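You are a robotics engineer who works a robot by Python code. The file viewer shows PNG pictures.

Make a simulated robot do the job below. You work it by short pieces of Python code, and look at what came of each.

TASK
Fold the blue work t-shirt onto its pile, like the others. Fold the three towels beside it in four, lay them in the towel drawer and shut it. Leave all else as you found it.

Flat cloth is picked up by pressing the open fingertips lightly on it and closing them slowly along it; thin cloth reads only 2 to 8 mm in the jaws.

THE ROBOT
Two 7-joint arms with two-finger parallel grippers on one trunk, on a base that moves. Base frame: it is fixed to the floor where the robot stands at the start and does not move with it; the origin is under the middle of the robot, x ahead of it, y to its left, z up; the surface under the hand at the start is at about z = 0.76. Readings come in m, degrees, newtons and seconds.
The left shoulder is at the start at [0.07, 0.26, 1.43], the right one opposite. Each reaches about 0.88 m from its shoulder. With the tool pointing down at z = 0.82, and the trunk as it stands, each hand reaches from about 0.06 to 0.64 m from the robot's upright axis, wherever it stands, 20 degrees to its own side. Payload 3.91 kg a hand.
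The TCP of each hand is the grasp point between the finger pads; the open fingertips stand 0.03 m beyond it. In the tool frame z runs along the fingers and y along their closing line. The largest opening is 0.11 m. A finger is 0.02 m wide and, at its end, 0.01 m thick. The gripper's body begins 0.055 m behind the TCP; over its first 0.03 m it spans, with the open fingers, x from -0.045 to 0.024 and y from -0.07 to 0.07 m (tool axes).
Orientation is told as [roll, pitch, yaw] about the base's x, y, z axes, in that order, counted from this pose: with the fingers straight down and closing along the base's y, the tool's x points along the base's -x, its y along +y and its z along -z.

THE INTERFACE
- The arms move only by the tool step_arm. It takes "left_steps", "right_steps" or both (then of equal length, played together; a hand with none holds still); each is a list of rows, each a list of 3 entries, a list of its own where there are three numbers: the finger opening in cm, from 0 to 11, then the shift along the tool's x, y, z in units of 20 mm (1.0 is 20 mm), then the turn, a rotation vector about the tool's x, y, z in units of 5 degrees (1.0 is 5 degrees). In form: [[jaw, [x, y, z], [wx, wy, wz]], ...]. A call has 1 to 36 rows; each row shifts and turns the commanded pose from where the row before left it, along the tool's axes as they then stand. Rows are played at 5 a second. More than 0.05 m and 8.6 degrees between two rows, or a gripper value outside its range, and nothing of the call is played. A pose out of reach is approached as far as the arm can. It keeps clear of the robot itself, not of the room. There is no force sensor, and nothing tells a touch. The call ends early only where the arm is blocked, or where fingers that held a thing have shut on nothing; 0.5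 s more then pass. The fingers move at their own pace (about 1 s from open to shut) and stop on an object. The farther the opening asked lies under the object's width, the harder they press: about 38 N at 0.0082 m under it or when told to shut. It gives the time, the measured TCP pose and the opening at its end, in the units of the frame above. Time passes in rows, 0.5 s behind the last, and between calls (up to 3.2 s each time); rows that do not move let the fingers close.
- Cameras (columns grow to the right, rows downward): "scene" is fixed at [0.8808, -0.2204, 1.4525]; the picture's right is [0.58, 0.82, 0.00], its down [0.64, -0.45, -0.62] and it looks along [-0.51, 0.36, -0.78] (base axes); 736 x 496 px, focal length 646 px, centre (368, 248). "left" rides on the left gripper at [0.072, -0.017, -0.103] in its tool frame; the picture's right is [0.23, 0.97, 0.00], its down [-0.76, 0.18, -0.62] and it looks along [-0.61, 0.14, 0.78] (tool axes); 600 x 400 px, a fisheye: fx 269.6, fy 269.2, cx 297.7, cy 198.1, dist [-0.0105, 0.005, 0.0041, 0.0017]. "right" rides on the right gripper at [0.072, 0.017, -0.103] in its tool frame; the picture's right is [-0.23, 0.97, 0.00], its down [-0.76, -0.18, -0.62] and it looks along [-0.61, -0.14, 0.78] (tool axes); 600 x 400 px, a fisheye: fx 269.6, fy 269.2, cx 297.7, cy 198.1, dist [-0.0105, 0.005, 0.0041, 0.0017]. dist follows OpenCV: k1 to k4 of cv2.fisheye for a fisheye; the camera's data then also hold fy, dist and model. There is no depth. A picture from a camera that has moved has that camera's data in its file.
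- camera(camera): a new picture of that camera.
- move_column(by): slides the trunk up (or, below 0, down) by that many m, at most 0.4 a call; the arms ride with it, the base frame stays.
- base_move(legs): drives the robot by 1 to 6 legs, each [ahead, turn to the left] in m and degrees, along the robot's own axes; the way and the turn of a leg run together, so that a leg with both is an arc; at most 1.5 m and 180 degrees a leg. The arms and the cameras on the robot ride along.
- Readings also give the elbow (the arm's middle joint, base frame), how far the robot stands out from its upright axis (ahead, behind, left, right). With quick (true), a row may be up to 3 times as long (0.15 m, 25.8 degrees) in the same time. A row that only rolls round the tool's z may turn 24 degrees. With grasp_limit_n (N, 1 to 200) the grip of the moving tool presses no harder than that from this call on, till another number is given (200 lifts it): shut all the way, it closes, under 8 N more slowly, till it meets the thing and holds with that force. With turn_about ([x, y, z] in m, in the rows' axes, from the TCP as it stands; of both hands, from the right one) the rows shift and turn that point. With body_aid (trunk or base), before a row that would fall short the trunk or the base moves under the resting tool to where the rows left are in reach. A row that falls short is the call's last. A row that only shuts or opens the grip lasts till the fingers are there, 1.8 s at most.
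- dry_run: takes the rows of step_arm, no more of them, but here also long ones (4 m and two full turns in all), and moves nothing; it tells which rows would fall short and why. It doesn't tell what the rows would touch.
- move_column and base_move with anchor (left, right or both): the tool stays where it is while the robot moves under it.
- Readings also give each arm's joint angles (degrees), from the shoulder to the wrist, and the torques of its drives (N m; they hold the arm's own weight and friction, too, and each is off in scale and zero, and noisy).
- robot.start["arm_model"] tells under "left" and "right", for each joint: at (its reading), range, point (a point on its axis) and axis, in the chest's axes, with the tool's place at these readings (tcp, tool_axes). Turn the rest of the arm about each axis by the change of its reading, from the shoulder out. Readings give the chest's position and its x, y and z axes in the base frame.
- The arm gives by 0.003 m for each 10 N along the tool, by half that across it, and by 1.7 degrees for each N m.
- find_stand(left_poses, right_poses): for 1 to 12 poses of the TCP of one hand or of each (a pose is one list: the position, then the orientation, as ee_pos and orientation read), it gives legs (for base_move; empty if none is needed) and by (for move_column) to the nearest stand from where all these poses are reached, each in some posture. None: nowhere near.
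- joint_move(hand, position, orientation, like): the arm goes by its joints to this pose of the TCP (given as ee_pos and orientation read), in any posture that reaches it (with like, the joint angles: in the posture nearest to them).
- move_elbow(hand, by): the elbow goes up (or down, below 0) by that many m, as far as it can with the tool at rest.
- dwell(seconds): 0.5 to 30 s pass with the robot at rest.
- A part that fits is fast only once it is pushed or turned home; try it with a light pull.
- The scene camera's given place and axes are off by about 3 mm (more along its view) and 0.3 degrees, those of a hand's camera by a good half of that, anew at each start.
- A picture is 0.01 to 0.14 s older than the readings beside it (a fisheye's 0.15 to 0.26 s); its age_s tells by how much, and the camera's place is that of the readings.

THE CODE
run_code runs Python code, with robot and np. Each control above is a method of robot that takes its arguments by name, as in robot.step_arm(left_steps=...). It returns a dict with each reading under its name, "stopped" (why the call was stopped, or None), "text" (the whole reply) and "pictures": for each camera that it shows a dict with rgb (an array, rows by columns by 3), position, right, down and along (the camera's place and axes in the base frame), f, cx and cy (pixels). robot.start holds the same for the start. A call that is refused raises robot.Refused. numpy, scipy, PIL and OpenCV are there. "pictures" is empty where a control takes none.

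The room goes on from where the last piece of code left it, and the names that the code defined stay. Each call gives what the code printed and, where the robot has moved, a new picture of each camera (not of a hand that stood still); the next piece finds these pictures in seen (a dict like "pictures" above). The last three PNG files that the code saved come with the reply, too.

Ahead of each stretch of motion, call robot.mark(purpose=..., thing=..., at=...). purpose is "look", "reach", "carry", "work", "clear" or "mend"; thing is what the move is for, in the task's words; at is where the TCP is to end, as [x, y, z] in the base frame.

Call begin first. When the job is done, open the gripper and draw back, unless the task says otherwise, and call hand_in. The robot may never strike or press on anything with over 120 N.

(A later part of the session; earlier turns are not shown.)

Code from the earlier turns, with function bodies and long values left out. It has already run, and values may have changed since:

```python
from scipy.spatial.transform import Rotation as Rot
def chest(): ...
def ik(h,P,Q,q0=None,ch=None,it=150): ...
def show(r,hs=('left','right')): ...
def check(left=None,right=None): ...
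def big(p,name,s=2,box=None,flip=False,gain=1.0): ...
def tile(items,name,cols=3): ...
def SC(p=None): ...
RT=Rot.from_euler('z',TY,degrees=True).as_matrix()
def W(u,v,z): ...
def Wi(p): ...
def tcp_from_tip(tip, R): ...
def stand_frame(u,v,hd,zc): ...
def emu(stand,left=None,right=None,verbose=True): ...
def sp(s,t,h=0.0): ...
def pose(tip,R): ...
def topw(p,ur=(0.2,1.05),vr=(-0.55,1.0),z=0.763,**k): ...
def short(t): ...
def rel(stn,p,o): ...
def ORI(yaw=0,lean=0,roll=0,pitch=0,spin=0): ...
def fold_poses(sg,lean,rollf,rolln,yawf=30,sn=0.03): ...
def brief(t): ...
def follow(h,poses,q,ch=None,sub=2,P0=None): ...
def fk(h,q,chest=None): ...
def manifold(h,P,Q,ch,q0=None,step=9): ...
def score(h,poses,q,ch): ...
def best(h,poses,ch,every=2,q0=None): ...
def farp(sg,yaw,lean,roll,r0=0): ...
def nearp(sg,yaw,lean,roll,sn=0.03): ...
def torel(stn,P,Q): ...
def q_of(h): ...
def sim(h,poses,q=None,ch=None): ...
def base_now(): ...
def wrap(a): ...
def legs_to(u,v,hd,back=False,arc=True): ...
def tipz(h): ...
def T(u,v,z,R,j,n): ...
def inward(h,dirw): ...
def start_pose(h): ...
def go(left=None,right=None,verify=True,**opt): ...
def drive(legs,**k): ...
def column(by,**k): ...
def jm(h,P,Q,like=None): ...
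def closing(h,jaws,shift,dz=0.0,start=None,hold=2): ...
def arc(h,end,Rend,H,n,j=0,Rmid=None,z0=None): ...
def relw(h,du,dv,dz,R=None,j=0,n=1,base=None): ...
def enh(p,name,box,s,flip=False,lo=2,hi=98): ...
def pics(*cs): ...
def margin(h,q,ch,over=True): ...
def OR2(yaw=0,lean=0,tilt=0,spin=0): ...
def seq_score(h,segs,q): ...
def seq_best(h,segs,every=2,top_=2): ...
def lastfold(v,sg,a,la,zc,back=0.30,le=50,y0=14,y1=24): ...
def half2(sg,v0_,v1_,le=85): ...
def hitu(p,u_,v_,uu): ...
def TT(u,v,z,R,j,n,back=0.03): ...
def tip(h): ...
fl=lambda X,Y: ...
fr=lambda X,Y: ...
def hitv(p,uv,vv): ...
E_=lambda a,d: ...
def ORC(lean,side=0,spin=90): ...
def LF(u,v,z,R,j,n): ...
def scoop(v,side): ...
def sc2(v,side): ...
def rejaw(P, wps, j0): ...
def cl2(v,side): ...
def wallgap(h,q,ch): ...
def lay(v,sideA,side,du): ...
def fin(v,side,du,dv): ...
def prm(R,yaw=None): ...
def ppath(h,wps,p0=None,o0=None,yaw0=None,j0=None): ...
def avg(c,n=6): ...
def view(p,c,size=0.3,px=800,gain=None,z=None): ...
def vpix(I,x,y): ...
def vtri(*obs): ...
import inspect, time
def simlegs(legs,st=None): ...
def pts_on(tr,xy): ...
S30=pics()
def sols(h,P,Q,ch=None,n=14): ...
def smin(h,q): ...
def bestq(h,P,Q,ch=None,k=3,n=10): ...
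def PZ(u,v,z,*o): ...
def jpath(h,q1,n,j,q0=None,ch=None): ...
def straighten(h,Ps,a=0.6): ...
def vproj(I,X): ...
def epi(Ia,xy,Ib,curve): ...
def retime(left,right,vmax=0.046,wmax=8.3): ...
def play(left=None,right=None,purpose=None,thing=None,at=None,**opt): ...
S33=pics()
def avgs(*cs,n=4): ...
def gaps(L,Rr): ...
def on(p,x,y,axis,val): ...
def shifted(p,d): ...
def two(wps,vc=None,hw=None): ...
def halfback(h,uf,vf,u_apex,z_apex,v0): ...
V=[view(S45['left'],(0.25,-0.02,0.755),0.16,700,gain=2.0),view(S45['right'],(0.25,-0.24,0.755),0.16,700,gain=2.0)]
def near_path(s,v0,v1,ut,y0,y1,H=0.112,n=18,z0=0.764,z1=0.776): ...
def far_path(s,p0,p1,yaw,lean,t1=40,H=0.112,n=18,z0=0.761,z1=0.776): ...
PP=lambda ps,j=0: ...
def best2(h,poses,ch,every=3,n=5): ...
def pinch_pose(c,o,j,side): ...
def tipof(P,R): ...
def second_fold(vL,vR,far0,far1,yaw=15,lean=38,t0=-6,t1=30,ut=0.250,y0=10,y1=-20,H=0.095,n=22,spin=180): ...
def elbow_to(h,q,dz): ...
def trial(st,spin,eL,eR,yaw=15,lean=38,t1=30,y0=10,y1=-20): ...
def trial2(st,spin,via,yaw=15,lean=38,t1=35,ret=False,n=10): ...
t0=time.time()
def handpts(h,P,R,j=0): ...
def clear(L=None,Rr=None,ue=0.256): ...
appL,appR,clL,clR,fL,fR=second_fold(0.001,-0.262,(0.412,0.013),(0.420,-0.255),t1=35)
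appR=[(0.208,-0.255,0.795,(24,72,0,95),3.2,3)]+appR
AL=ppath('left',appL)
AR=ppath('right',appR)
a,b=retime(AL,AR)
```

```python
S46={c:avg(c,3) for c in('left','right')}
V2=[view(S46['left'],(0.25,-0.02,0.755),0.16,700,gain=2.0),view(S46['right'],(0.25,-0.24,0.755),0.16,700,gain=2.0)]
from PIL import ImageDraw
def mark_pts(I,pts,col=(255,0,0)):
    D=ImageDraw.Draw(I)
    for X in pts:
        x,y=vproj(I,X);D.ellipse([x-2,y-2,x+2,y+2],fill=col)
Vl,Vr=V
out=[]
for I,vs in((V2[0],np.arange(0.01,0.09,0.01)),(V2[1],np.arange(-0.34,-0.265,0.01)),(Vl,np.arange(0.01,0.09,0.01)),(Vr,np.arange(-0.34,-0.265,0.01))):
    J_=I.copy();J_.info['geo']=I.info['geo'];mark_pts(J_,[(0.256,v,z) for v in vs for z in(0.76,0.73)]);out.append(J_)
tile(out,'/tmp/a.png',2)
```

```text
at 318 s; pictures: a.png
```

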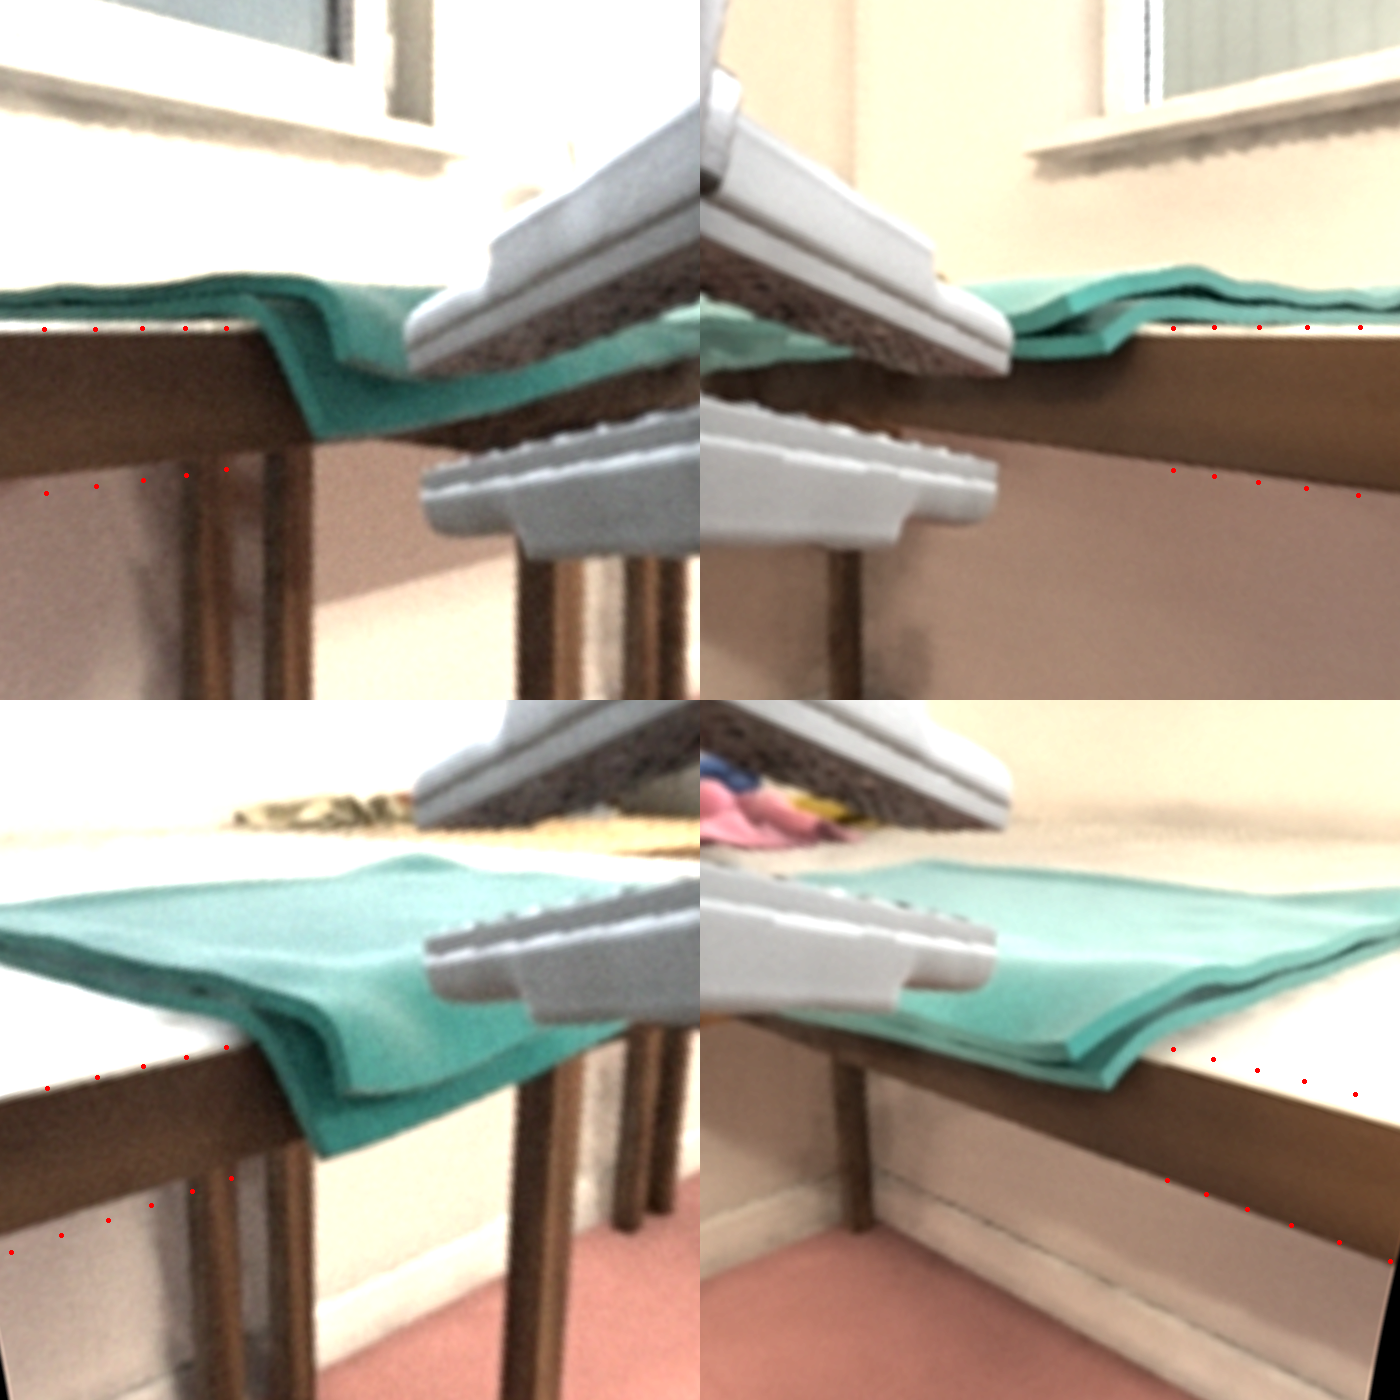

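```python
r=play(AL,AR,'reach','teal towel')
if not r['stopped']:
    S47=pics()
    r=play(clL,clR)
    S48={c:avg(c,3) for c in('scene','left','right')}
    V=[view(S[c],X,0.12,480,gain=g) for S in(S47,S48) for c,X,g in(('scene',(0.41,0.0,0.77),2.0),('right',(0.41,0.0,0.77),2.0),('left',(0.245,-0.015,0.76),2.0))]
    tile(V,'/tmp/a.png',3)
```

```text
left err mm [ 0.4 -0.5 -0.8]
right err mm [ 2.   0.  -1.2]
left [0.1547, -0.0284, 0.767] [-64.9, -70.4, 55.4] w 0.0445 q [-17.2, 13.7, -61.2, 98.7, 55.5, 5.5, 22.4] elb [-0.185, 0.227, 0.888]
right [0.263, -0.2228, 0.8902] [-49.9, 18.5, 139.5] w 0.0319 q [16.0, 31.0, -40.2, 127.2, -38.1, -56.3, -52.8] elb [-0.025, -0.5469, 0.935]
t 322.5 stopped None base [-0.1828, -0.0995, -3.7] chest [-0.1804, -0.098, 1.2498]
left err mm [ 0.4 -0.5 -0.3]
right err mm [1.4 0.  1.8]
left [0.2187, -0.0378, 0.7537] [-88.1, -0.1, 95.9] w 0.0445 q [-15.9, -6.7, -41.4, 80.5, 52.1, 20.8, 93.6] elb [-0.177, 0.098, 0.885]
right [0.3974, -0.0264, 0.7928] [7.9, 37.8, -164.3] w 0.0319 q [54.0, -8.1, -85.6, 63.2, -36.6, -63.5, -75.1] elb [0.178, -0.298, 1.035]
t 327.0 stopped None base [-0.1827, -0.0995, -3.7] chest [-0.1815, -0.0979, 1.2506]
left err mm [ 0.2 -0.2 -0.2]
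right err mm [0.7 2.1 2.1]
left [0.2185, -0.0375, 0.7648] [-88.2, 0.0, 95.9] w 0.011 q [-15.9, -5.6, -43.3, 83.2, 53.5, 18.8, 92.6] elb [-0.178, 0.104, 0.884]
right [0.3986, -0.0346, 0.7942] [7.5, 37.7, -164.7] w 0.0087 q [54.1, -6.7, -85.0, 64.7, -37.3, -63.5, -74.8] elb [0.179, -0.307, 1.034]
t 333.6 stopped None base [-0.1827, -0.0995, -3.7] chest [-0.1817, -0.0977, 1.2505]
at 334 s; pictures: scene, right, left, a.png
```

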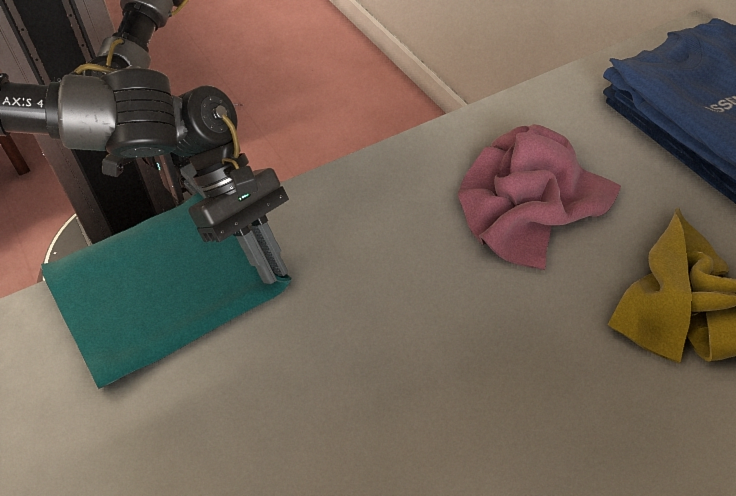

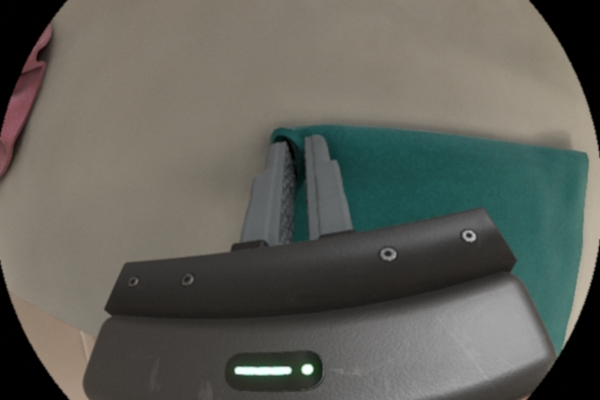

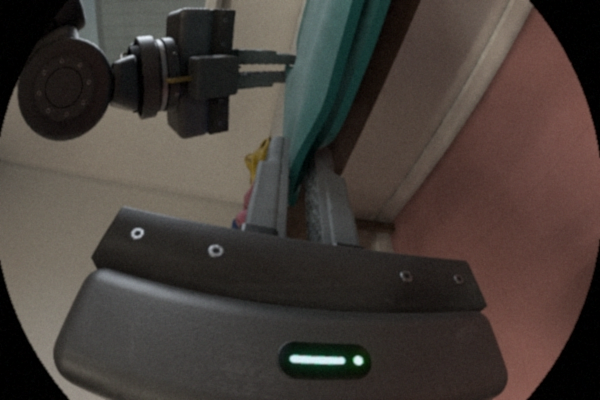

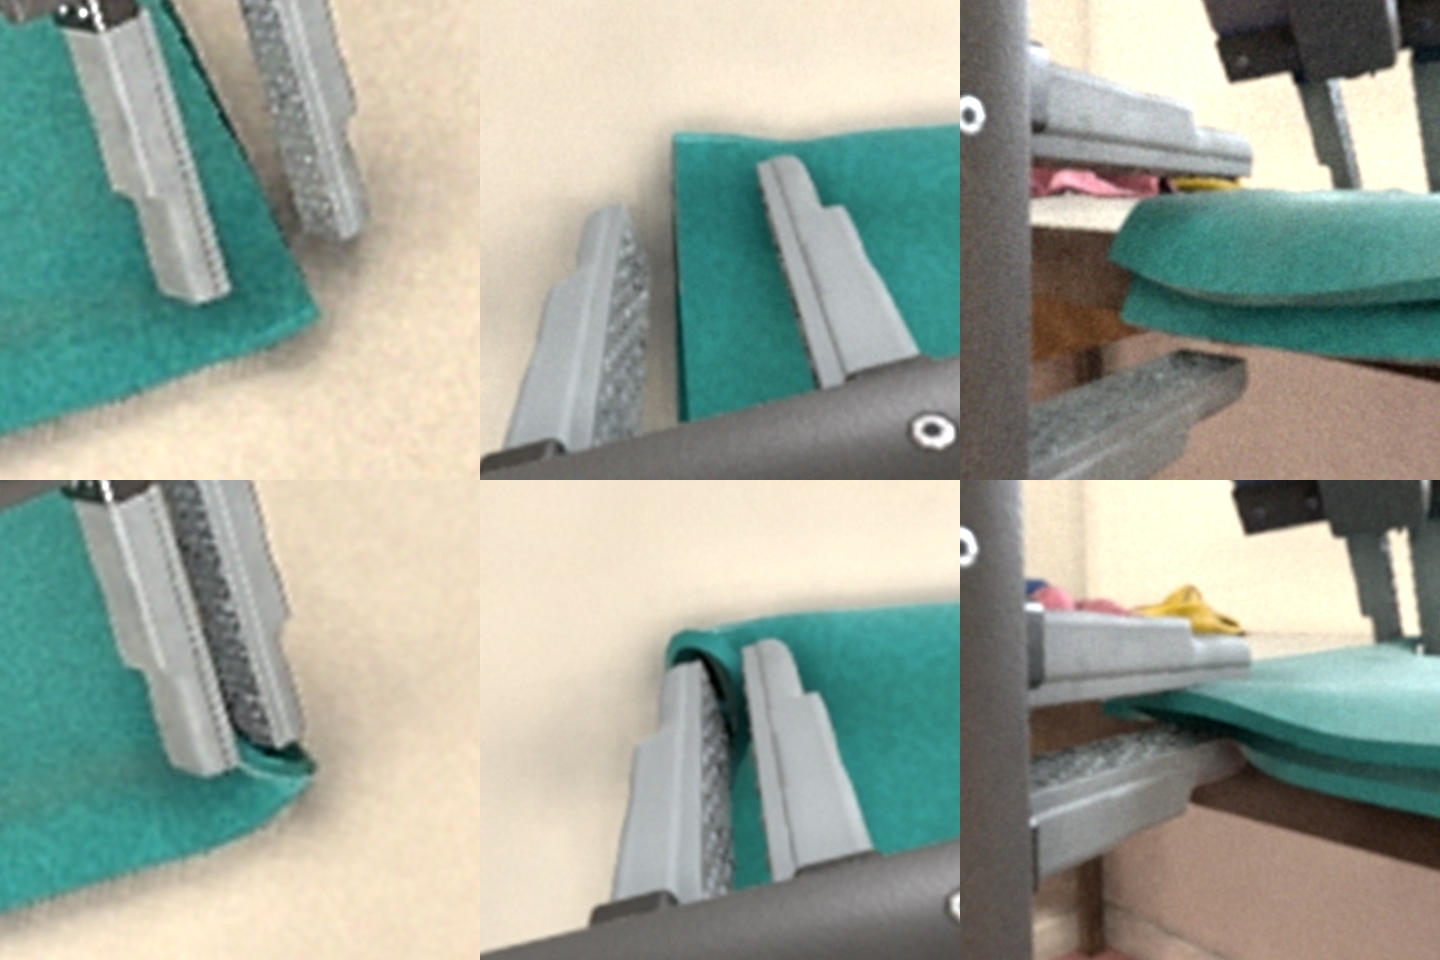

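```python
def fold2(vL,vR,far1,a,yaw=15,lean=38,lean1=31,t0=-6,t1=35,ut=0.250,y0=10,y1=-20,H=0.095,n=26,spin=180,zE=0.774,dv=0.022):
    oE=(yaw,lean1,t1,spin);b=tipof(*pinch_pose((far1[0],far1[1]+dv,zE),oE,0.9,(0,-1,0)));fL=[];fR=[]
    for i in range(1,n+1):
        t=i/n;f=0.7*t+0.15-0.15*np.cos(np.pi*t);hh=H*(0.55*(1-abs(2*f-1)**1.3)+0.45*max(np.sin(np.pi*f),0)**0.8)
        fL.append((*PZ(ut+0.002*f,vL-0.017+(vR+0.017-vL+0.017)*f,0.764+0.022*f+hh,y0+(y1-y0)*f,88,0,90-180*f),0))
        p=a+(b-a)*f;fR.append((*PZ(p[0],p[1],p[2]+hh,yaw,lean+(lean1-lean)*f,t0+(t1-t0)*f,spin),0))
    return fL,fR
fL,fR=fold2(0.001,-0.262,(0.420,-0.255),tipof(*clR[-1][:2]))
clear(fL,fR);sim('left',fL);sim('right',fR)
a,b=retime(fL,fR);print(len(a))
if check(a,b): r=play(fL,fR,'work','teal towel')
```

```text
left body-table 0.077 @ 25 finger-table 0.0061 @ 0
right body-table 0.021 @ 25 finger-table 0.0108 @ 25
hand-hand 0.079 @ 0
left margin 5.8 elbcol at 0 / 26 end [  6.2  -7.2 -83.5  68.1  62.1  -0.3 -75.1] elbow [-0.056  0.076  0.882] min elbow z 0.874
right margin 11.3 j2 at 0 / 26 end [ 36.2  29.1 -44.5  81.1 -50.  -17.6 -84.6] elbow [ 0.079 -0.541  0.989] min elbow z 0.989
26
{'left_steps': (26, np.float64(0.0124), np.float64(8.3)), 'right_steps': (26, np.float64(0.0129), np.float64(1.9))}
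left hand would fall short: row 26 (row 26: the arm would meet the robot's body; short by 0.006 m and 3.0 degrees; the last pose is in reach with the trunk moved by -0.05 m; with body_aid the robot looks for a place from which the rows are in reach)
at 334 s; pictures: scene
```

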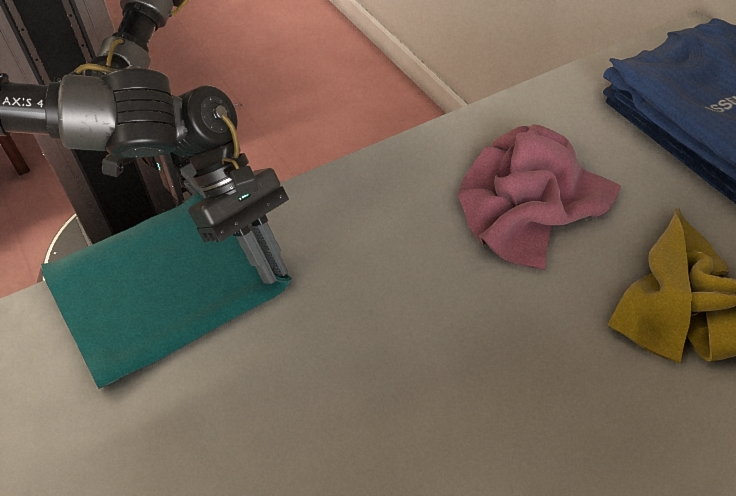

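```python
fL,fR=fold2(0.001,-0.262,(0.420,-0.255),tipof(*clR[-1][:2]),y1=-29)
eL=tipof(*fL[-1][:2]);eR=tipof(*fR[-1][:2]);print(eL,eR)
relL=ppath('left',[(eL[0],eL[1],eL[2]+0.004,(-29,86,0,-90),2.0,3),(eL[0]-0.012,eL[1]+0.006,eL[2]+0.007,(-30,82,0,-90),2.0,2),(eL[0]-0.05,eL[1]+0.03,eL[2]+0.015,(-33,80,0,-90),2.0,4)],p0=eL,o0=(-29,88,0,-90))
clear(fL+relL,fR)
if check(fL+relL,fR): r=play(fL,fR,'work','teal towel')
```

```text
[ 0.252 -0.245  0.786] [ 0.4281 -0.2301  0.7808]
left body-table 0.068 @ 25 finger-table 0.0061 @ 0
right body-table 0.021 @ 25 finger-table 0.0108 @ 25
hand-hand 0.079 @ 0
{'left_steps': (35, np.float64(0.0137), np.float64(8.3)), 'right_steps': (35, np.float64(0.0129), np.float64(1.9))}
every row is in reach
left err mm [ 3.8  0.4 -0. ]
right err mm [-1.  -0.5 -1.1]
left [0.2121, -0.246, 0.787] [88.0, -0.1, -122.6] w 0.0049 q [9.4, -0.8, -85.0, 74.8, 54.4, -1.9, -73.5] elb [-0.031, 0.117, 0.878]
right [0.3967, -0.2787, 0.8008] [-39.2, 24.5, 171.8] w 0.0038 q [35.9, 29.1, -43.9, 81.3, -50.7, -17.8, -84.4] elb [0.079, -0.541, 0.987]
t 339.7 stopped None base [-0.1827, -0.0995, -3.7] chest [-0.1808, -0.0979, 1.2498]
at 340 s; pictures: scene, right, left
```

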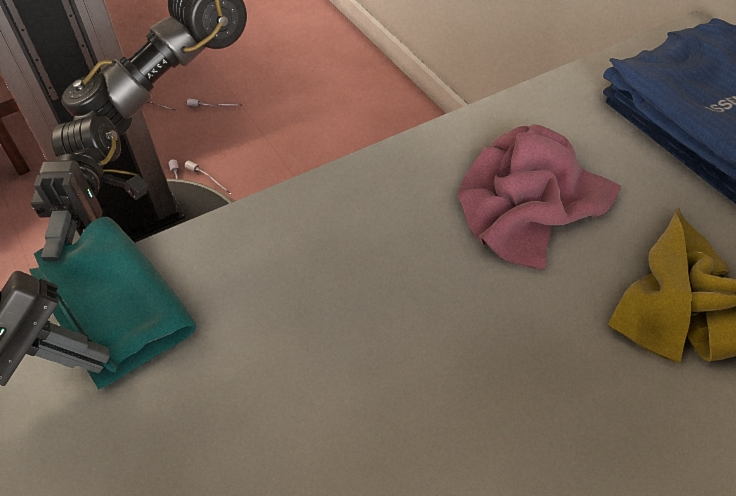

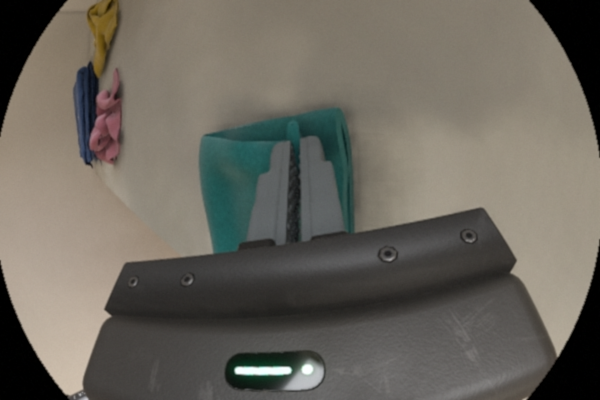

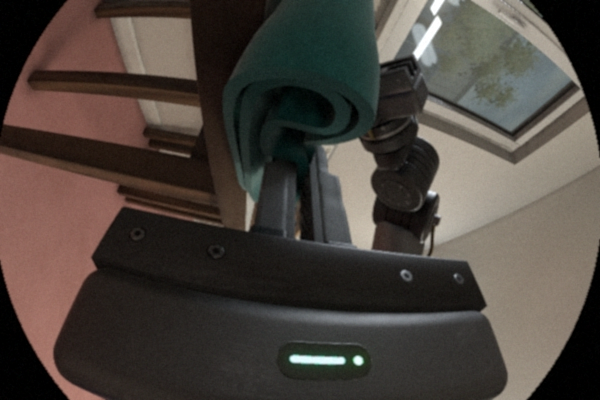

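```python
S49={c:avg(c,3) for c in('scene','left','right')}
A_=topw(S49['scene'],(0.18,0.5),(-0.32,-0.0),z=0.772,res=0.0005,grid=0.05,gain=1.7)
tile([A_,view(S49['left'],(0.25,-0.19,0.785),0.14,640,gain=2.5),view(S49['right'],(0.42,-0.22,0.775),0.14,640,gain=2.0)],'/tmp/a.png',3)
```

```text
at 340 s; pictures: a.png
```

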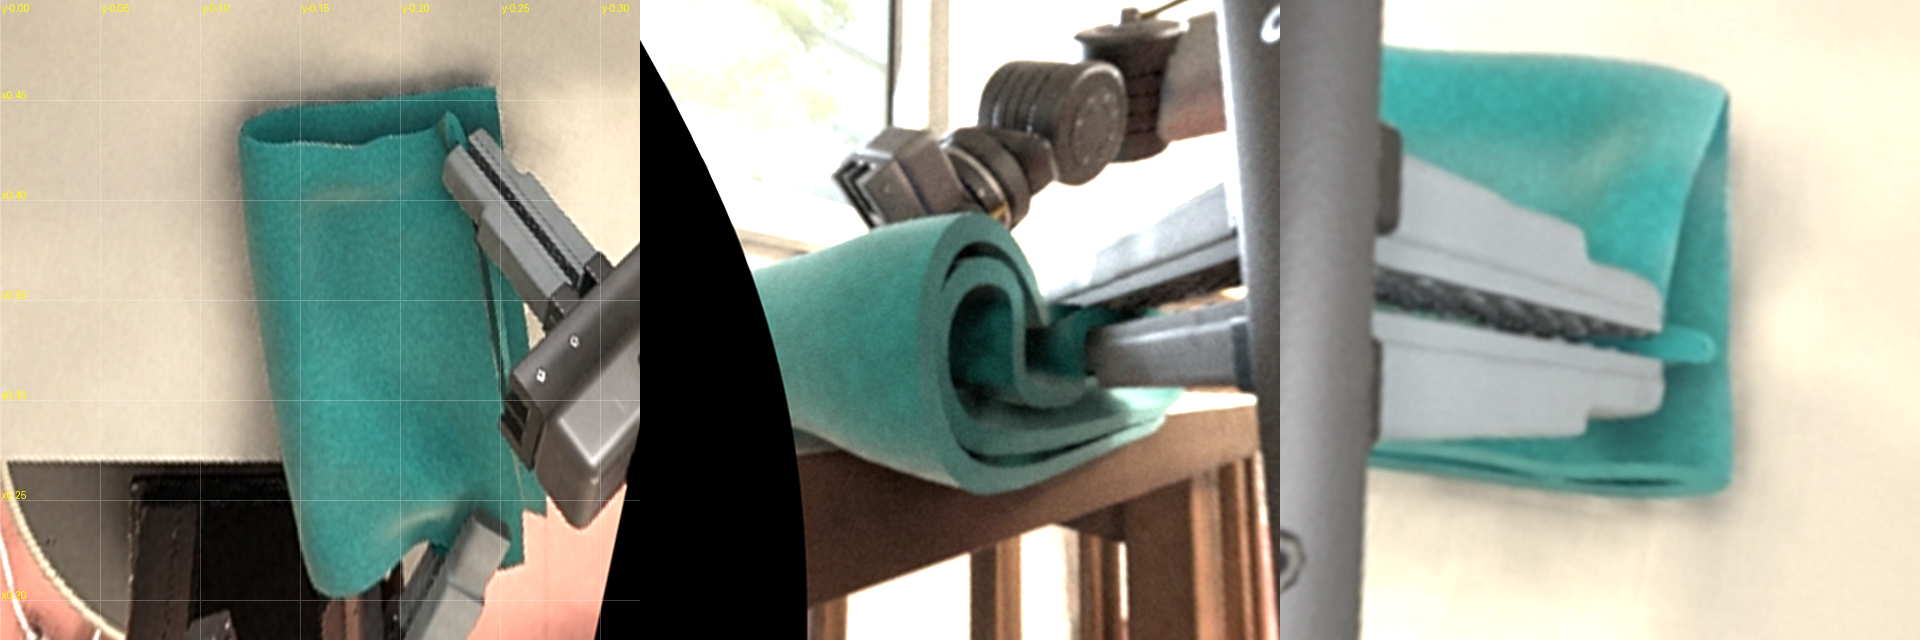

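```python
oR=(15,31,35,180)
relR=ppath('right',[(eR[0],eR[1]-0.002,eR[2]+0.001,oR,2.0,3),(eR[0]+0.003,eR[1]-0.016,eR[2]+0.004,oR,2.0,3),(eR[0]+0.004,eR[1]-0.036,eR[2]+0.02,oR,2.0,3),(eR[0]-0.005,eR[1]-0.06,eR[2]+0.08,(15,34,30,180),2.0,4)],p0=eR,o0=oR)
relL=ppath('left',[(eL[0],eL[1],eL[2]+0.004,(-29,86,0,-90),2.0,3),(eL[0]-0.012,eL[1]+0.003,eL[2]+0.008,(-29,84,0,-90),2.0,3),(eL[0]-0.04,eL[1]+0.016,eL[2]+0.014,(-31,82,0,-90),2.0,3),(eL[0]-0.075,eL[1]+0.05,eL[2]+0.022,(-34,82,0,-90),2.0,4)],p0=eL,o0=(-29,88,0,-90))
clear(relL,relR)
if check(relL,relR): r=play(relL,relR,'clear','teal towel')
S50={c:avg(c,3) for c in('scene','left','right')}
A_=topw(S50['scene'],(0.18,0.5),(-0.32,-0.0),z=0.772,res=0.0005,grid=0.05,gain=1.7)
tile([A_,view(S50['left'],(0.25,-0.19,0.775),0.18,640,gain=2.5),view(S50['right'],(0.36,-0.2,0.775),0.28,640,gain=2.0)],'/tmp/a.png',3)
```

```text
left body-table 0.068 @ 0 finger-table 0.0074 @ 0
right body-table 0.021 @ 0 finger-table 0.0053 @ 0
hand-hand 0.098 @ 2
{'left_steps': (13, np.float64(0.0137), np.float64(1.1)), 'right_steps': (13, np.float64(0.0207), np.float64(2.2))}
every row is in reach
left err mm [ 0.4 -0.8 -0.3]
right err mm [ 1.1 -0.7 -1.3]
left [0.1393, -0.1899, 0.8119] [81.8, 0.0, -128.1] w 0.0201 q [5.8, 12.3, -91.2, 99.9, 55.8, -11.5, -84.7] elb [-0.053, 0.205, 0.876]
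right [0.3877, -0.3363, 0.881] [-34.7, 28.6, 172.1] w 0.0198 q [38.2, 38.0, -39.0, 96.3, -59.6, -22.3, -73.9] elb [0.068, -0.593, 1.022]
t 342.8 stopped None base [-0.1827, -0.0995, -3.7] chest [-0.1808, -0.098, 1.2504]
at 343 s; pictures: scene, right, left, a.png
```

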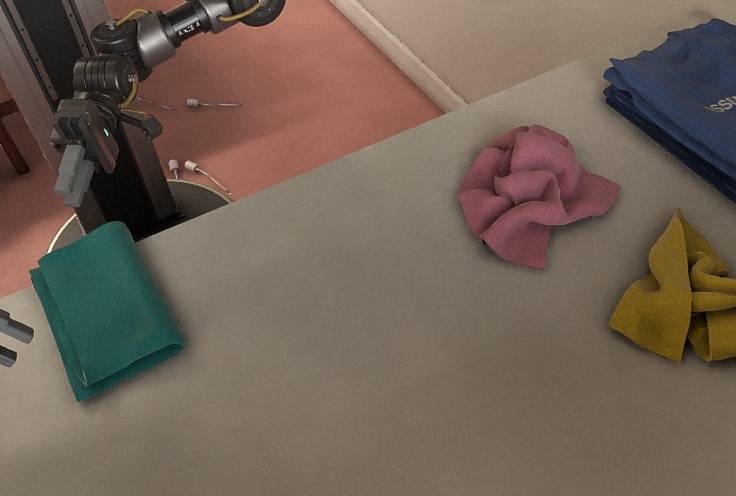

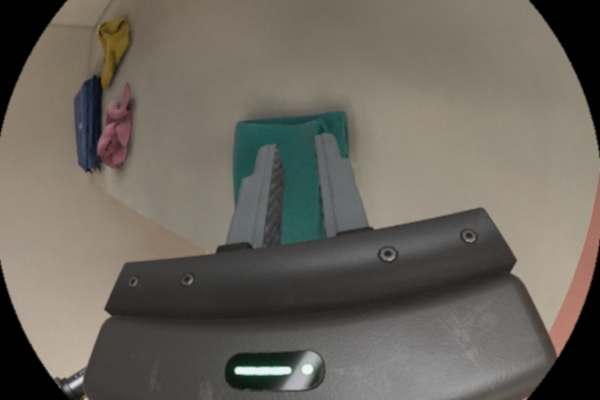

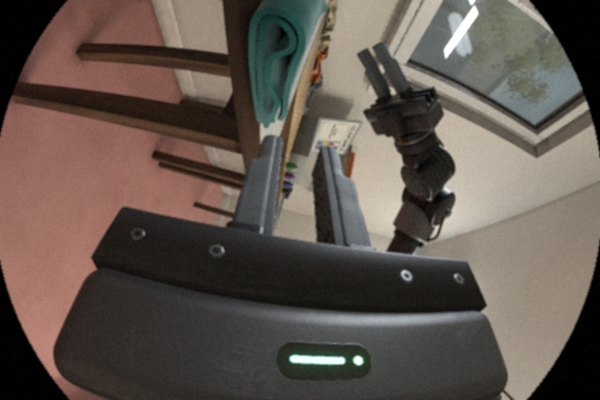

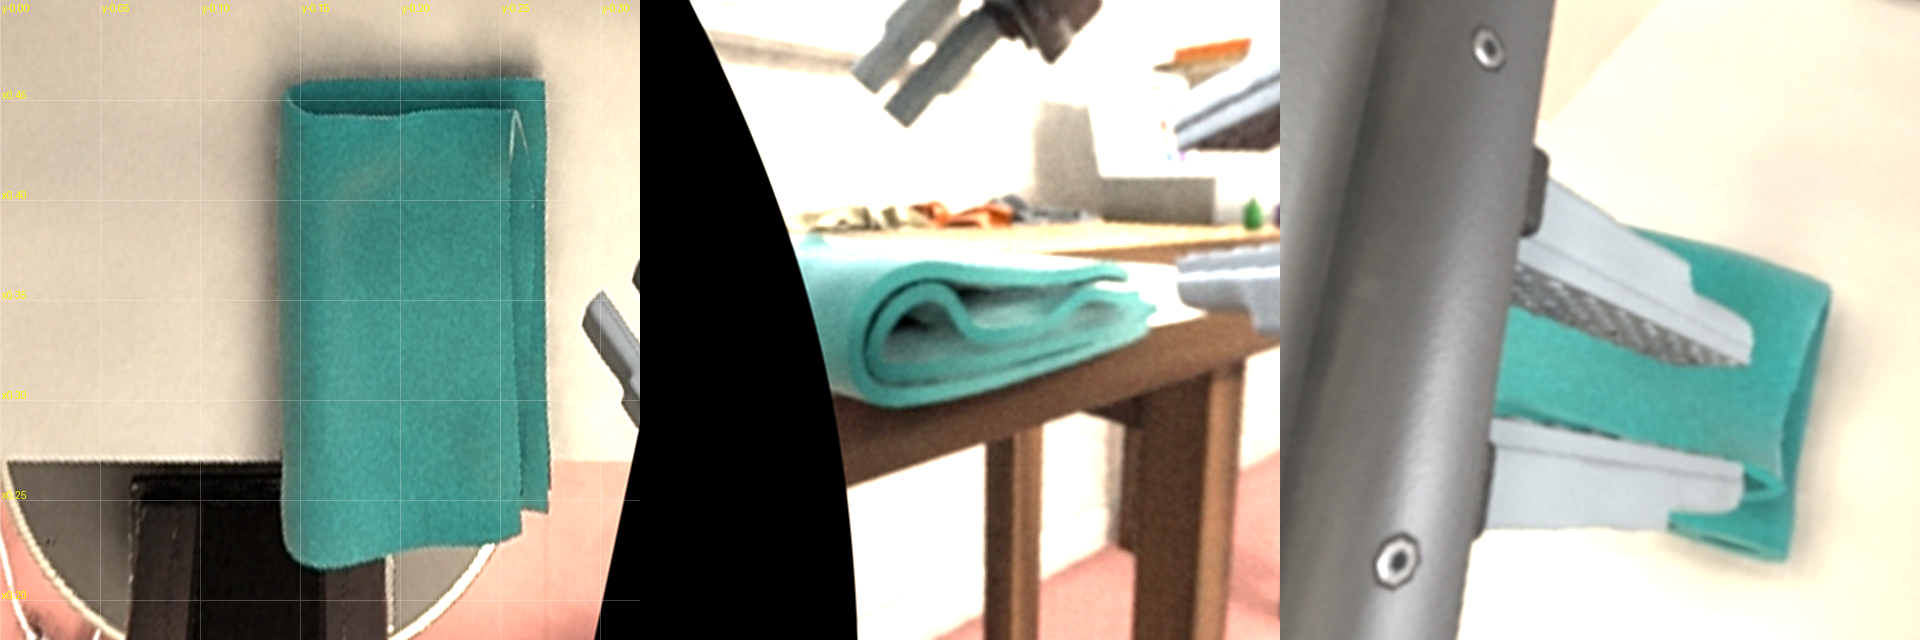

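```python
S51={'scene':avg('scene',8)}
topw(S51['scene'],(0.32,0.64),(0.22,0.54),z=0.768,res=0.00035,grid=0.05,name='/tmp/a.png',gain=1.6)
big(S51['scene'],'/tmp/b.png',s=5,box=(450,110,630,280),gain=1.5)
tile([view(S33['right'],(0.48,0.38,0.78),0.34,700,gain=1.8),view(S30['right'],(0.48,0.38,0.78),0.34,700,gain=2.0)],'/tmp/c.png',2)
```

```text
at 343 s; pictures: a.png, b.png, c.png
```

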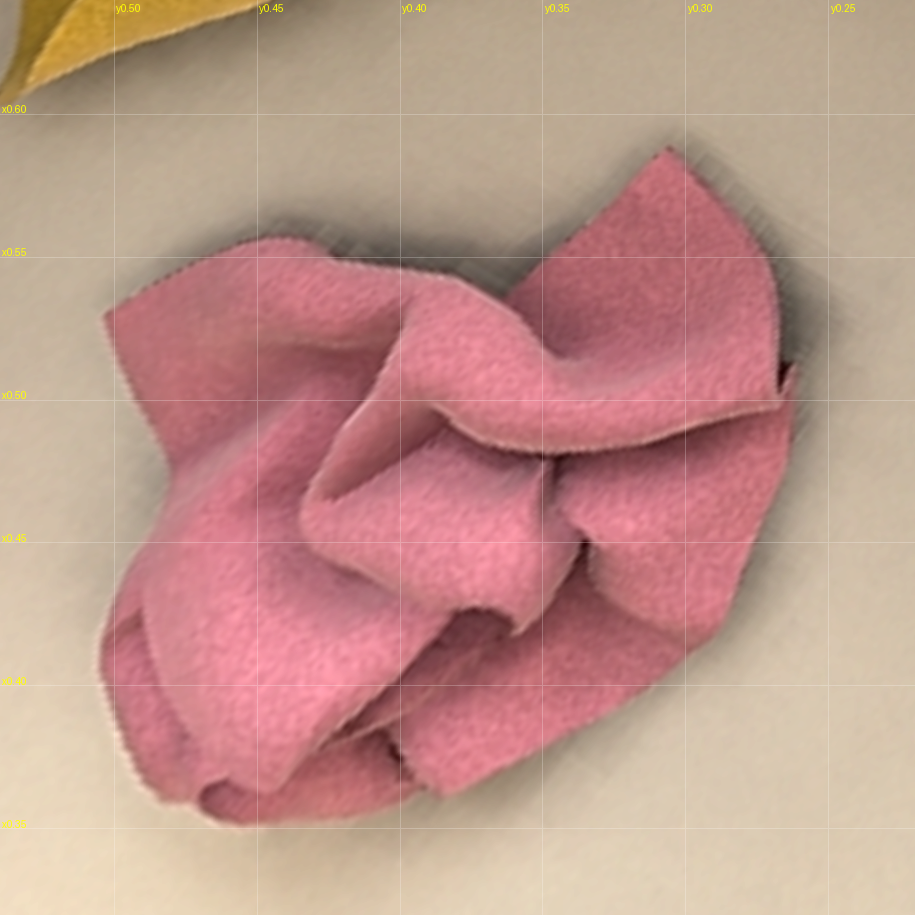

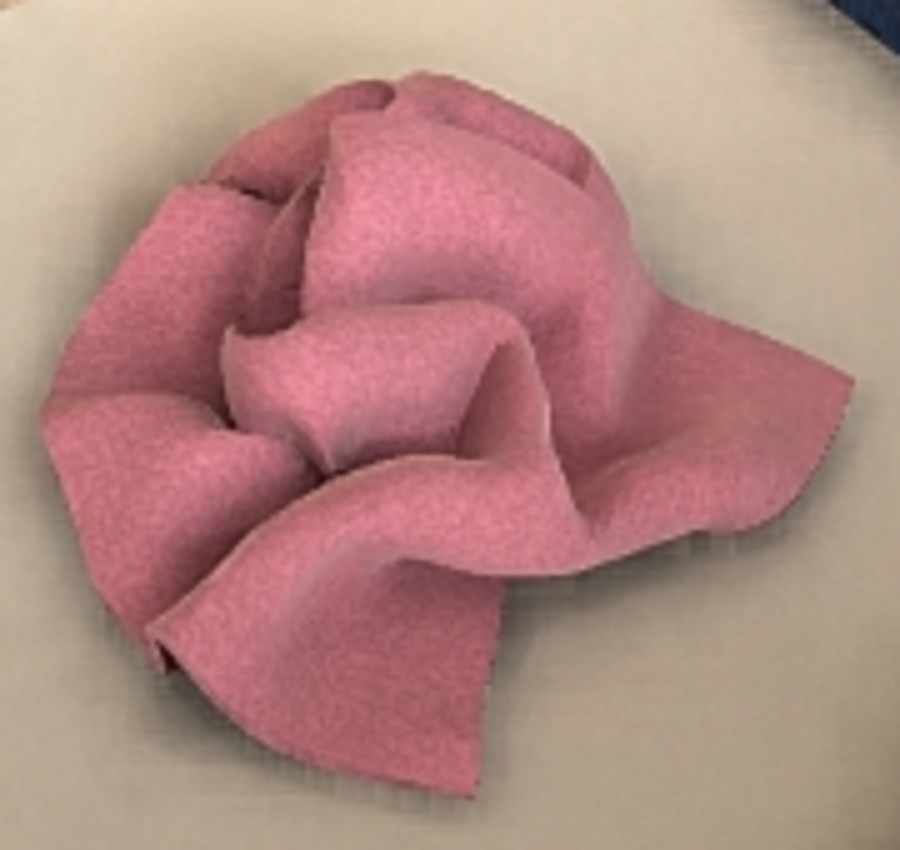

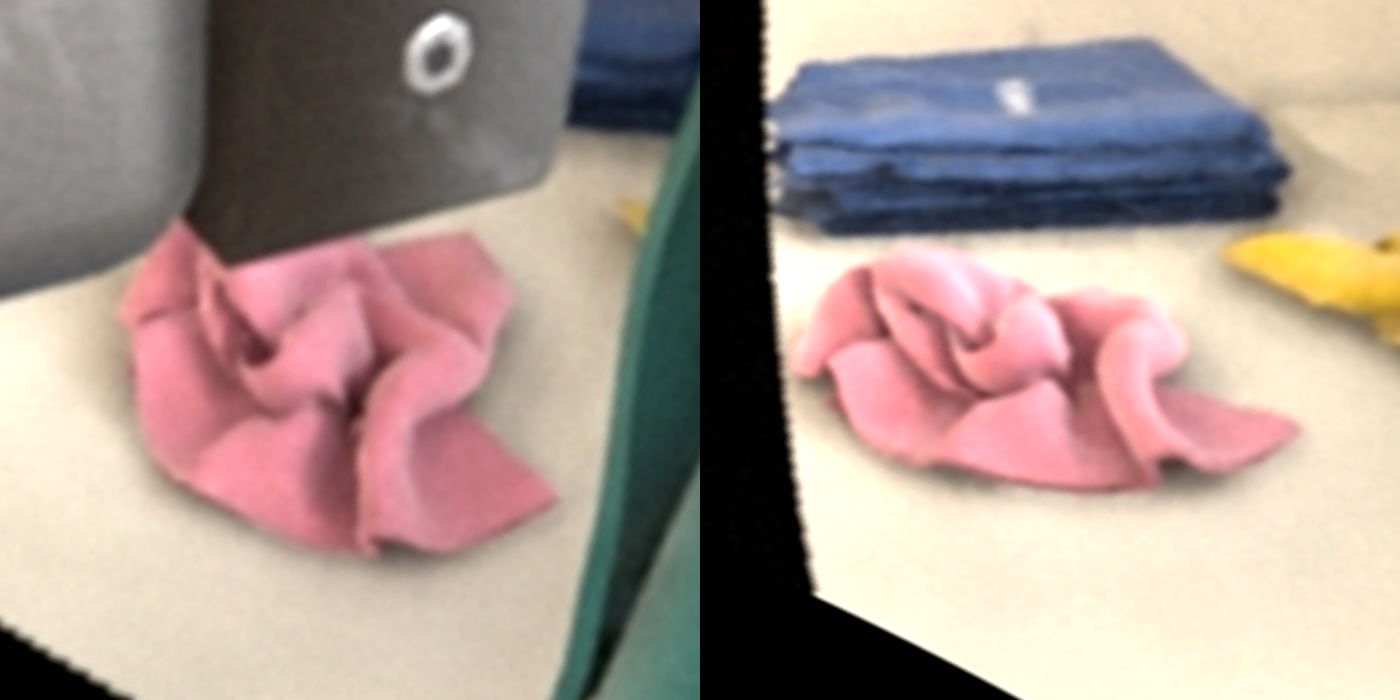

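```python
def corner_pinch(h,C_,bis,lean,j,depth=0.026,z=0.760,side_off=0.006,spin=0):
    """C_: corner (u,v); bis: bearing of the inward bisector"""
    s=1 if h=='left' else -1;yaw=wrap(bis+s*90);b=np.array([np.cos(np.radians(bis)),np.sin(np.radians(bis)),0]);hd=np.array([np.cos(np.radians(yaw)),np.sin(np.radians(yaw)),0])
    c=np.array([C_[0],C_[1],z])+depth*b-side_off*hd
    return pinch_pose(c,(yaw,lean,0,spin),j,b),(yaw,lean,0,spin)
def lift_seq(h,C_,bis,lean,st,n=1):
    s=1 if h=='left' else -1;(P,R),o=corner_pinch(h,C_,bis,lean,1.0);t=tipof(P,R);u,v,hd,zc=st
    E=np.array([u,v,0])+Rot.from_euler('z',hd,degrees=True).apply([0.56,s*0.112,zc-0.14])
    m=(t+E)/2
    return [(P,R,0)]+ppath(h,[(t[0],t[1],t[2]+0.08,(o[0],lean+8,0,-s*5),0,2*n),(m[0],m[1],m[2]+0.02,((o[0]+hd-s*25)/2,68,0,-s*45),0,4*n),(*E,(hd-s*25,103,0,-s*90),0,5*n)],p0=t,o0=o)
t0=time.time()
for st in((0.11,0.13,30,1.42),(0.11,0.13,30,1.34),(0.10,0.2,24,1.42),(0.07,0.18,25,1.36)):
    ch=stand_frame(*st)
    for lean in(12,25):
        a=best2('left',lift_seq('left',(0.53,0.503),-111,lean,st),ch);b=best2('right',lift_seq('right',(0.588,0.306),180,lean,st),ch)
        print(st,lean,'L',round(a[0],1),a[1:3],a[3][0][0].round() if a[3] else None,'R',round(b[0],1),b[1:3],b[3][0][0].round() if b[3] else None)
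print(time.time()-t0)
```

```text
(0.11, 0.13, 30, 1.42) 12 L 15.1 ('j4', 11) [ 51.   9. -95.  49. -44. -17.  70.] R 15.1 ('j4', 11) [ 50.  11. -98.  61. -43. -22.  70.]
(0.11, 0.13, 30, 1.42) 25 L 15.2 ('j4', 11) [  51.   17. -105.   62.  -23.  -14.   73.] R 15.2 ('j4', 11) [  51.   18. -107.   70.  -23.  -18.   68.]
(0.11, 0.13, 30, 1.34) 12 L 15.2 ('j4', 11) [  66.   14. -109.   71.  -46.  -15.   93.] R 15.0 ('j4', 11) [ 55.  16. -91.  78. -56. -28.  80.]
(0.11, 0.13, 30, 1.34) 25 L 14.7 ('j4', 11) [ 28.  17. -41.  76. -54. -45.  42.] R 14.7 ('j4', 11) [ 26.  18. -44.  83. -57. -45.  42.]
(0.1, 0.2, 24, 1.42) 12 L 15.0 ('j4', 11) [ 46.  12. -87.  58. -45. -29.  74.] R 15.1 ('j4', 11) [  54.   14. -107.   66.  -40.  -19.   70.]
(0.1, 0.2, 24, 1.42) 25 L 15.1 ('j4', 11) [ 43.  20. -92.  70. -25. -28.  70.] R 15.0 ('j4', 11) [ 46.  22. -97.  72. -28. -17.  56.]
(0.07, 0.18, 25, 1.36) 12 L 14.5 ('j5', 2) [ 41.  10. -57.  60. -59. -45.  60.] R 15.1 ('j4', 11) [  63.   14. -110.   72.  -44.  -15.   79.]
(0.07, 0.18, 25, 1.36) 25 L 14.8 ('j4', 11) [ 18.   5. -21.  73. -43. -58.  17.] R 14.9 ('j4', 11) [ 44.  25. -78.  77. -43. -24.  52.]
12.39857006072998
at 343 s; pictures: none, as the robot has not moved
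```

```python
legs=legs_to(0.10,0.15,28);print(legs,simlegs(legs)[-1])
robot.mark(purpose='reach',thing='pink towel',at=[float(a) for a in W(0.55,0.40,0.9)])
r=column(0.17)
r=drive(legs);show(r);print(tip('left'),tip('right'))
```

```text
[[0.0, 58.98], [0.3825, -31.39]] [ 0.1     0.15   27.9999]
chest z 1.4204 stopped None
legs [[0.0, 58.98], [0.3825, -31.39]] -> base(table frame) [ 0.104  0.143 27.211  1.42 ] stopped None
left [0.441, 0.197, 0.9813] [81.7, -0.1, -101.2] w 0.0201 q [6.3, 12.2, -91.8, 99.7, 56.5, -11.7, -84.4] elb [0.092, 0.463, 1.046]
right [0.7282, 0.1786, 1.05] [-34.7, 28.4, -161.1] w 0.0198 q [38.1, 37.9, -38.6, 96.2, -59.8, -22.3, -74.0] elb [0.557, -0.195, 1.191]
t 350.9 stopped None base [0.1118, 0.1334, 23.2] chest [0.1141, 0.1349, 1.4204]
[0.4549 0.2251 0.977 ] [0.7173 0.2518 1.0283]
at 351 s; pictures: scene, right, left
```

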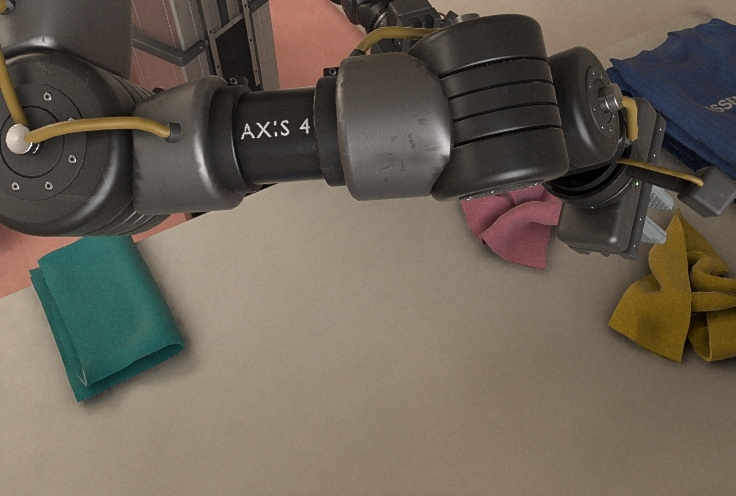

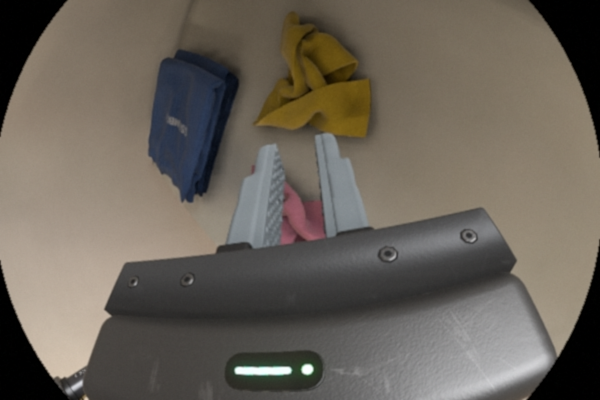

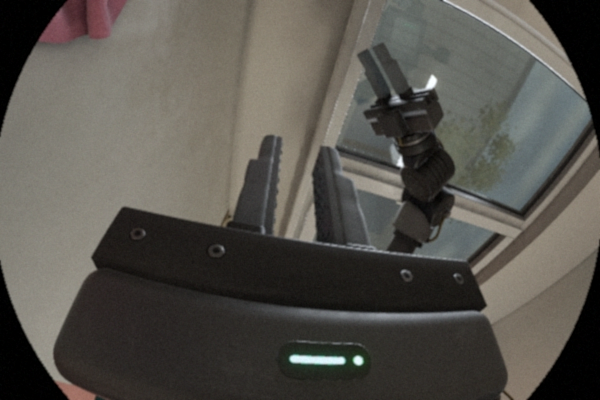

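```python
S52={c:avg(c,5) for c in('right',)}
ch=chest();st=base_now();plans={}
for h,C_,bis in(('left',(0.53,0.503),-111),('right',(0.588,0.306),180)):
    (P,R),o=corner_pinch(h,C_,bis,15,3.4,z=0.82);t=tipof(P,R)
    seq=lift_seq(h,C_,bis,15,st);b=best2(h,seq,ch);qg=ik(h,P,R,q0=b[3][0][0])[0];print(h,b[:3],qg,q_of(h))
    for nm,A in(('joint',jpath(h,qg,26,3.4)),('param',ppath(h,[(*t,o,3.4,26)]))):
        print(nm,end=' ');q=sim(h,A);print('    lift',end=' ');sim(h,seq,q);plans[h,nm]=A
        print(np.array([tipof(p,R) for p,R,_ in A])[::5].round(2).tolist(),'wall',round(wallgap(h,q,ch),3))
```

```text
left (np.float64(15.0), 'j4', 11) [ 49.2  19.1 -79.5  67.6 -51.9 -29.3  71.5] [  6.3  12.2 -91.8  99.7  56.5 -11.7 -84.4]
joint left margin 26.2 j5 at 25 / 26 end [ 38.   16.2 -54.3  65.9 -57.8 -42.8  55. ] elbow [0.268 0.571 1.14 ] min elbow z 1.047
    lift left margin 14.8 j4 at 11 / 12 end [ 19.1  29.3 -47.4 129.2  26.9 -27.8 -72.1] elbow [0.132 0.605 1.105] min elbow z 1.105
[[0.46, 0.22, 0.97], [0.49, 0.2, 0.94], [0.52, 0.22, 0.88], [0.54, 0.3, 0.82], [0.54, 0.41, 0.81], [0.53, 0.49, 0.82]] wall 0.321
param left margin 25.6 j5 at 25 / 26 end [ 35.8  15.1 -48.9  65.6 -58.4 -45.9  51.1] elbow [0.262 0.563 1.131] min elbow z 1.048
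    lift left margin 14.8 j4 at 11 / 12 end [ 16.3  26.8 -42.2 129.2  21.9 -27.7 -72.4] elbow [0.127 0.588 1.094] min elbow z 1.094
[[0.46, 0.24, 0.97], [0.47, 0.29, 0.94], [0.49, 0.34, 0.91], [0.5, 0.39, 0.88], [0.52, 0.44, 0.85], [0.53, 0.49, 0.82]] wall 0.329
right (np.float64(15.0), 'j4', 11) [ 53.1  16.2 -91.2  72.6 -50.  -25.5  70. ] [ 38.1  37.9 -38.6  96.2 -59.8 -22.3 -74. ]
joint right margin 14.1 j5 at 15 / 26 end [ 26.5   7.  -32.6  69.  -63.1 -58.9  29.7] elbow [ 0.468 -0.03   1.094] min elbow z 1.094
    lift right margin 14.7 j4 at 11 / 12 end [  5.6   7.8 -14.9 129.3  -9.4 -27.7 -74.4] elbow [ 0.358 -0.092  1.049] min elbow z 1.049
[[0.71, 0.26, 1.02], [0.68, 0.28, 0.99], [0.64, 0.31, 0.93], [0.6, 0.32, 0.88], [0.58, 0.32, 0.84], [0.58, 0.31, 0.82]] wall 0.629
param right margin 13.9 j5 at 16 / 26 end [ 26.5   7.  -32.6  68.9 -63.1 -58.9  29.7] elbow [ 0.468 -0.03   1.094] min elbow z 1.094
    lift right margin 14.7 j4 at 11 / 12 end [  5.6   7.8 -14.9 129.3  -9.4 -27.7 -74.4] elbow [ 0.358 -0.092  1.049] min elbow z 1.049
[[0.71, 0.25, 1.02], [0.69, 0.27, 0.98], [0.66, 0.28, 0.94], [0.63, 0.29, 0.9], [0.61, 0.3, 0.86], [0.58, 0.31, 0.82]] wall 0.629
at 351 s; pictures: none, as the robot has not moved
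```

```python
L=plans['left','param'];Rr=plans['right','param'];clear(L,Rr)
if check(L,Rr):
    r=play(L,Rr,'reach','pink towel')
    S53={c:avg(c,3) for c in('scene','left','right')}
    V=[view(S53[c],X,0.16,600,gain=None) for c,X in(('left',(0.53,0.49,0.768)),('right',(0.575,0.306,0.768)))]+[view(S51['scene'],X,0.16,600) for X in((0.53,0.49,0.768),(0.575,0.306,0.768))]
    tile(V,'/tmp/a.png',2)
```

```text
left body-table 0.138 @ 25 finger-table 0.06 @ 25
right body-table 0.138 @ 25 finger-table 0.06 @ 25
hand-hand 0.089 @ 24
{'left_steps': (26, np.float64(0.0121), np.float64(4.3)), 'right_steps': (26, np.float64(0.0098), np.float64(4.9))}
every row is in reach
left err mm [-0.6  0.2  1. ]
right err mm [-1.   0.6 -0.2]
left [0.5573, 0.4566, 0.8526] [0.1, -15.1, -25.2] w 0.0338 q [35.9, 15.2, -49.1, 65.9, -58.6, -45.9, 51.5] elb [0.261, 0.564, 1.131]
right [0.5986, 0.2593, 0.8514] [-0.1, -15.0, 85.8] w 0.0338 q [26.9, 7.4, -33.8, 69.0, -63.0, -58.2, 30.6] elb [0.469, -0.031, 1.095]
t 356.6 stopped None base [0.1119, 0.1335, 23.2] chest [0.1126, 0.135, 1.4199]
at 357 s; pictures: scene, right, left, a.png
```

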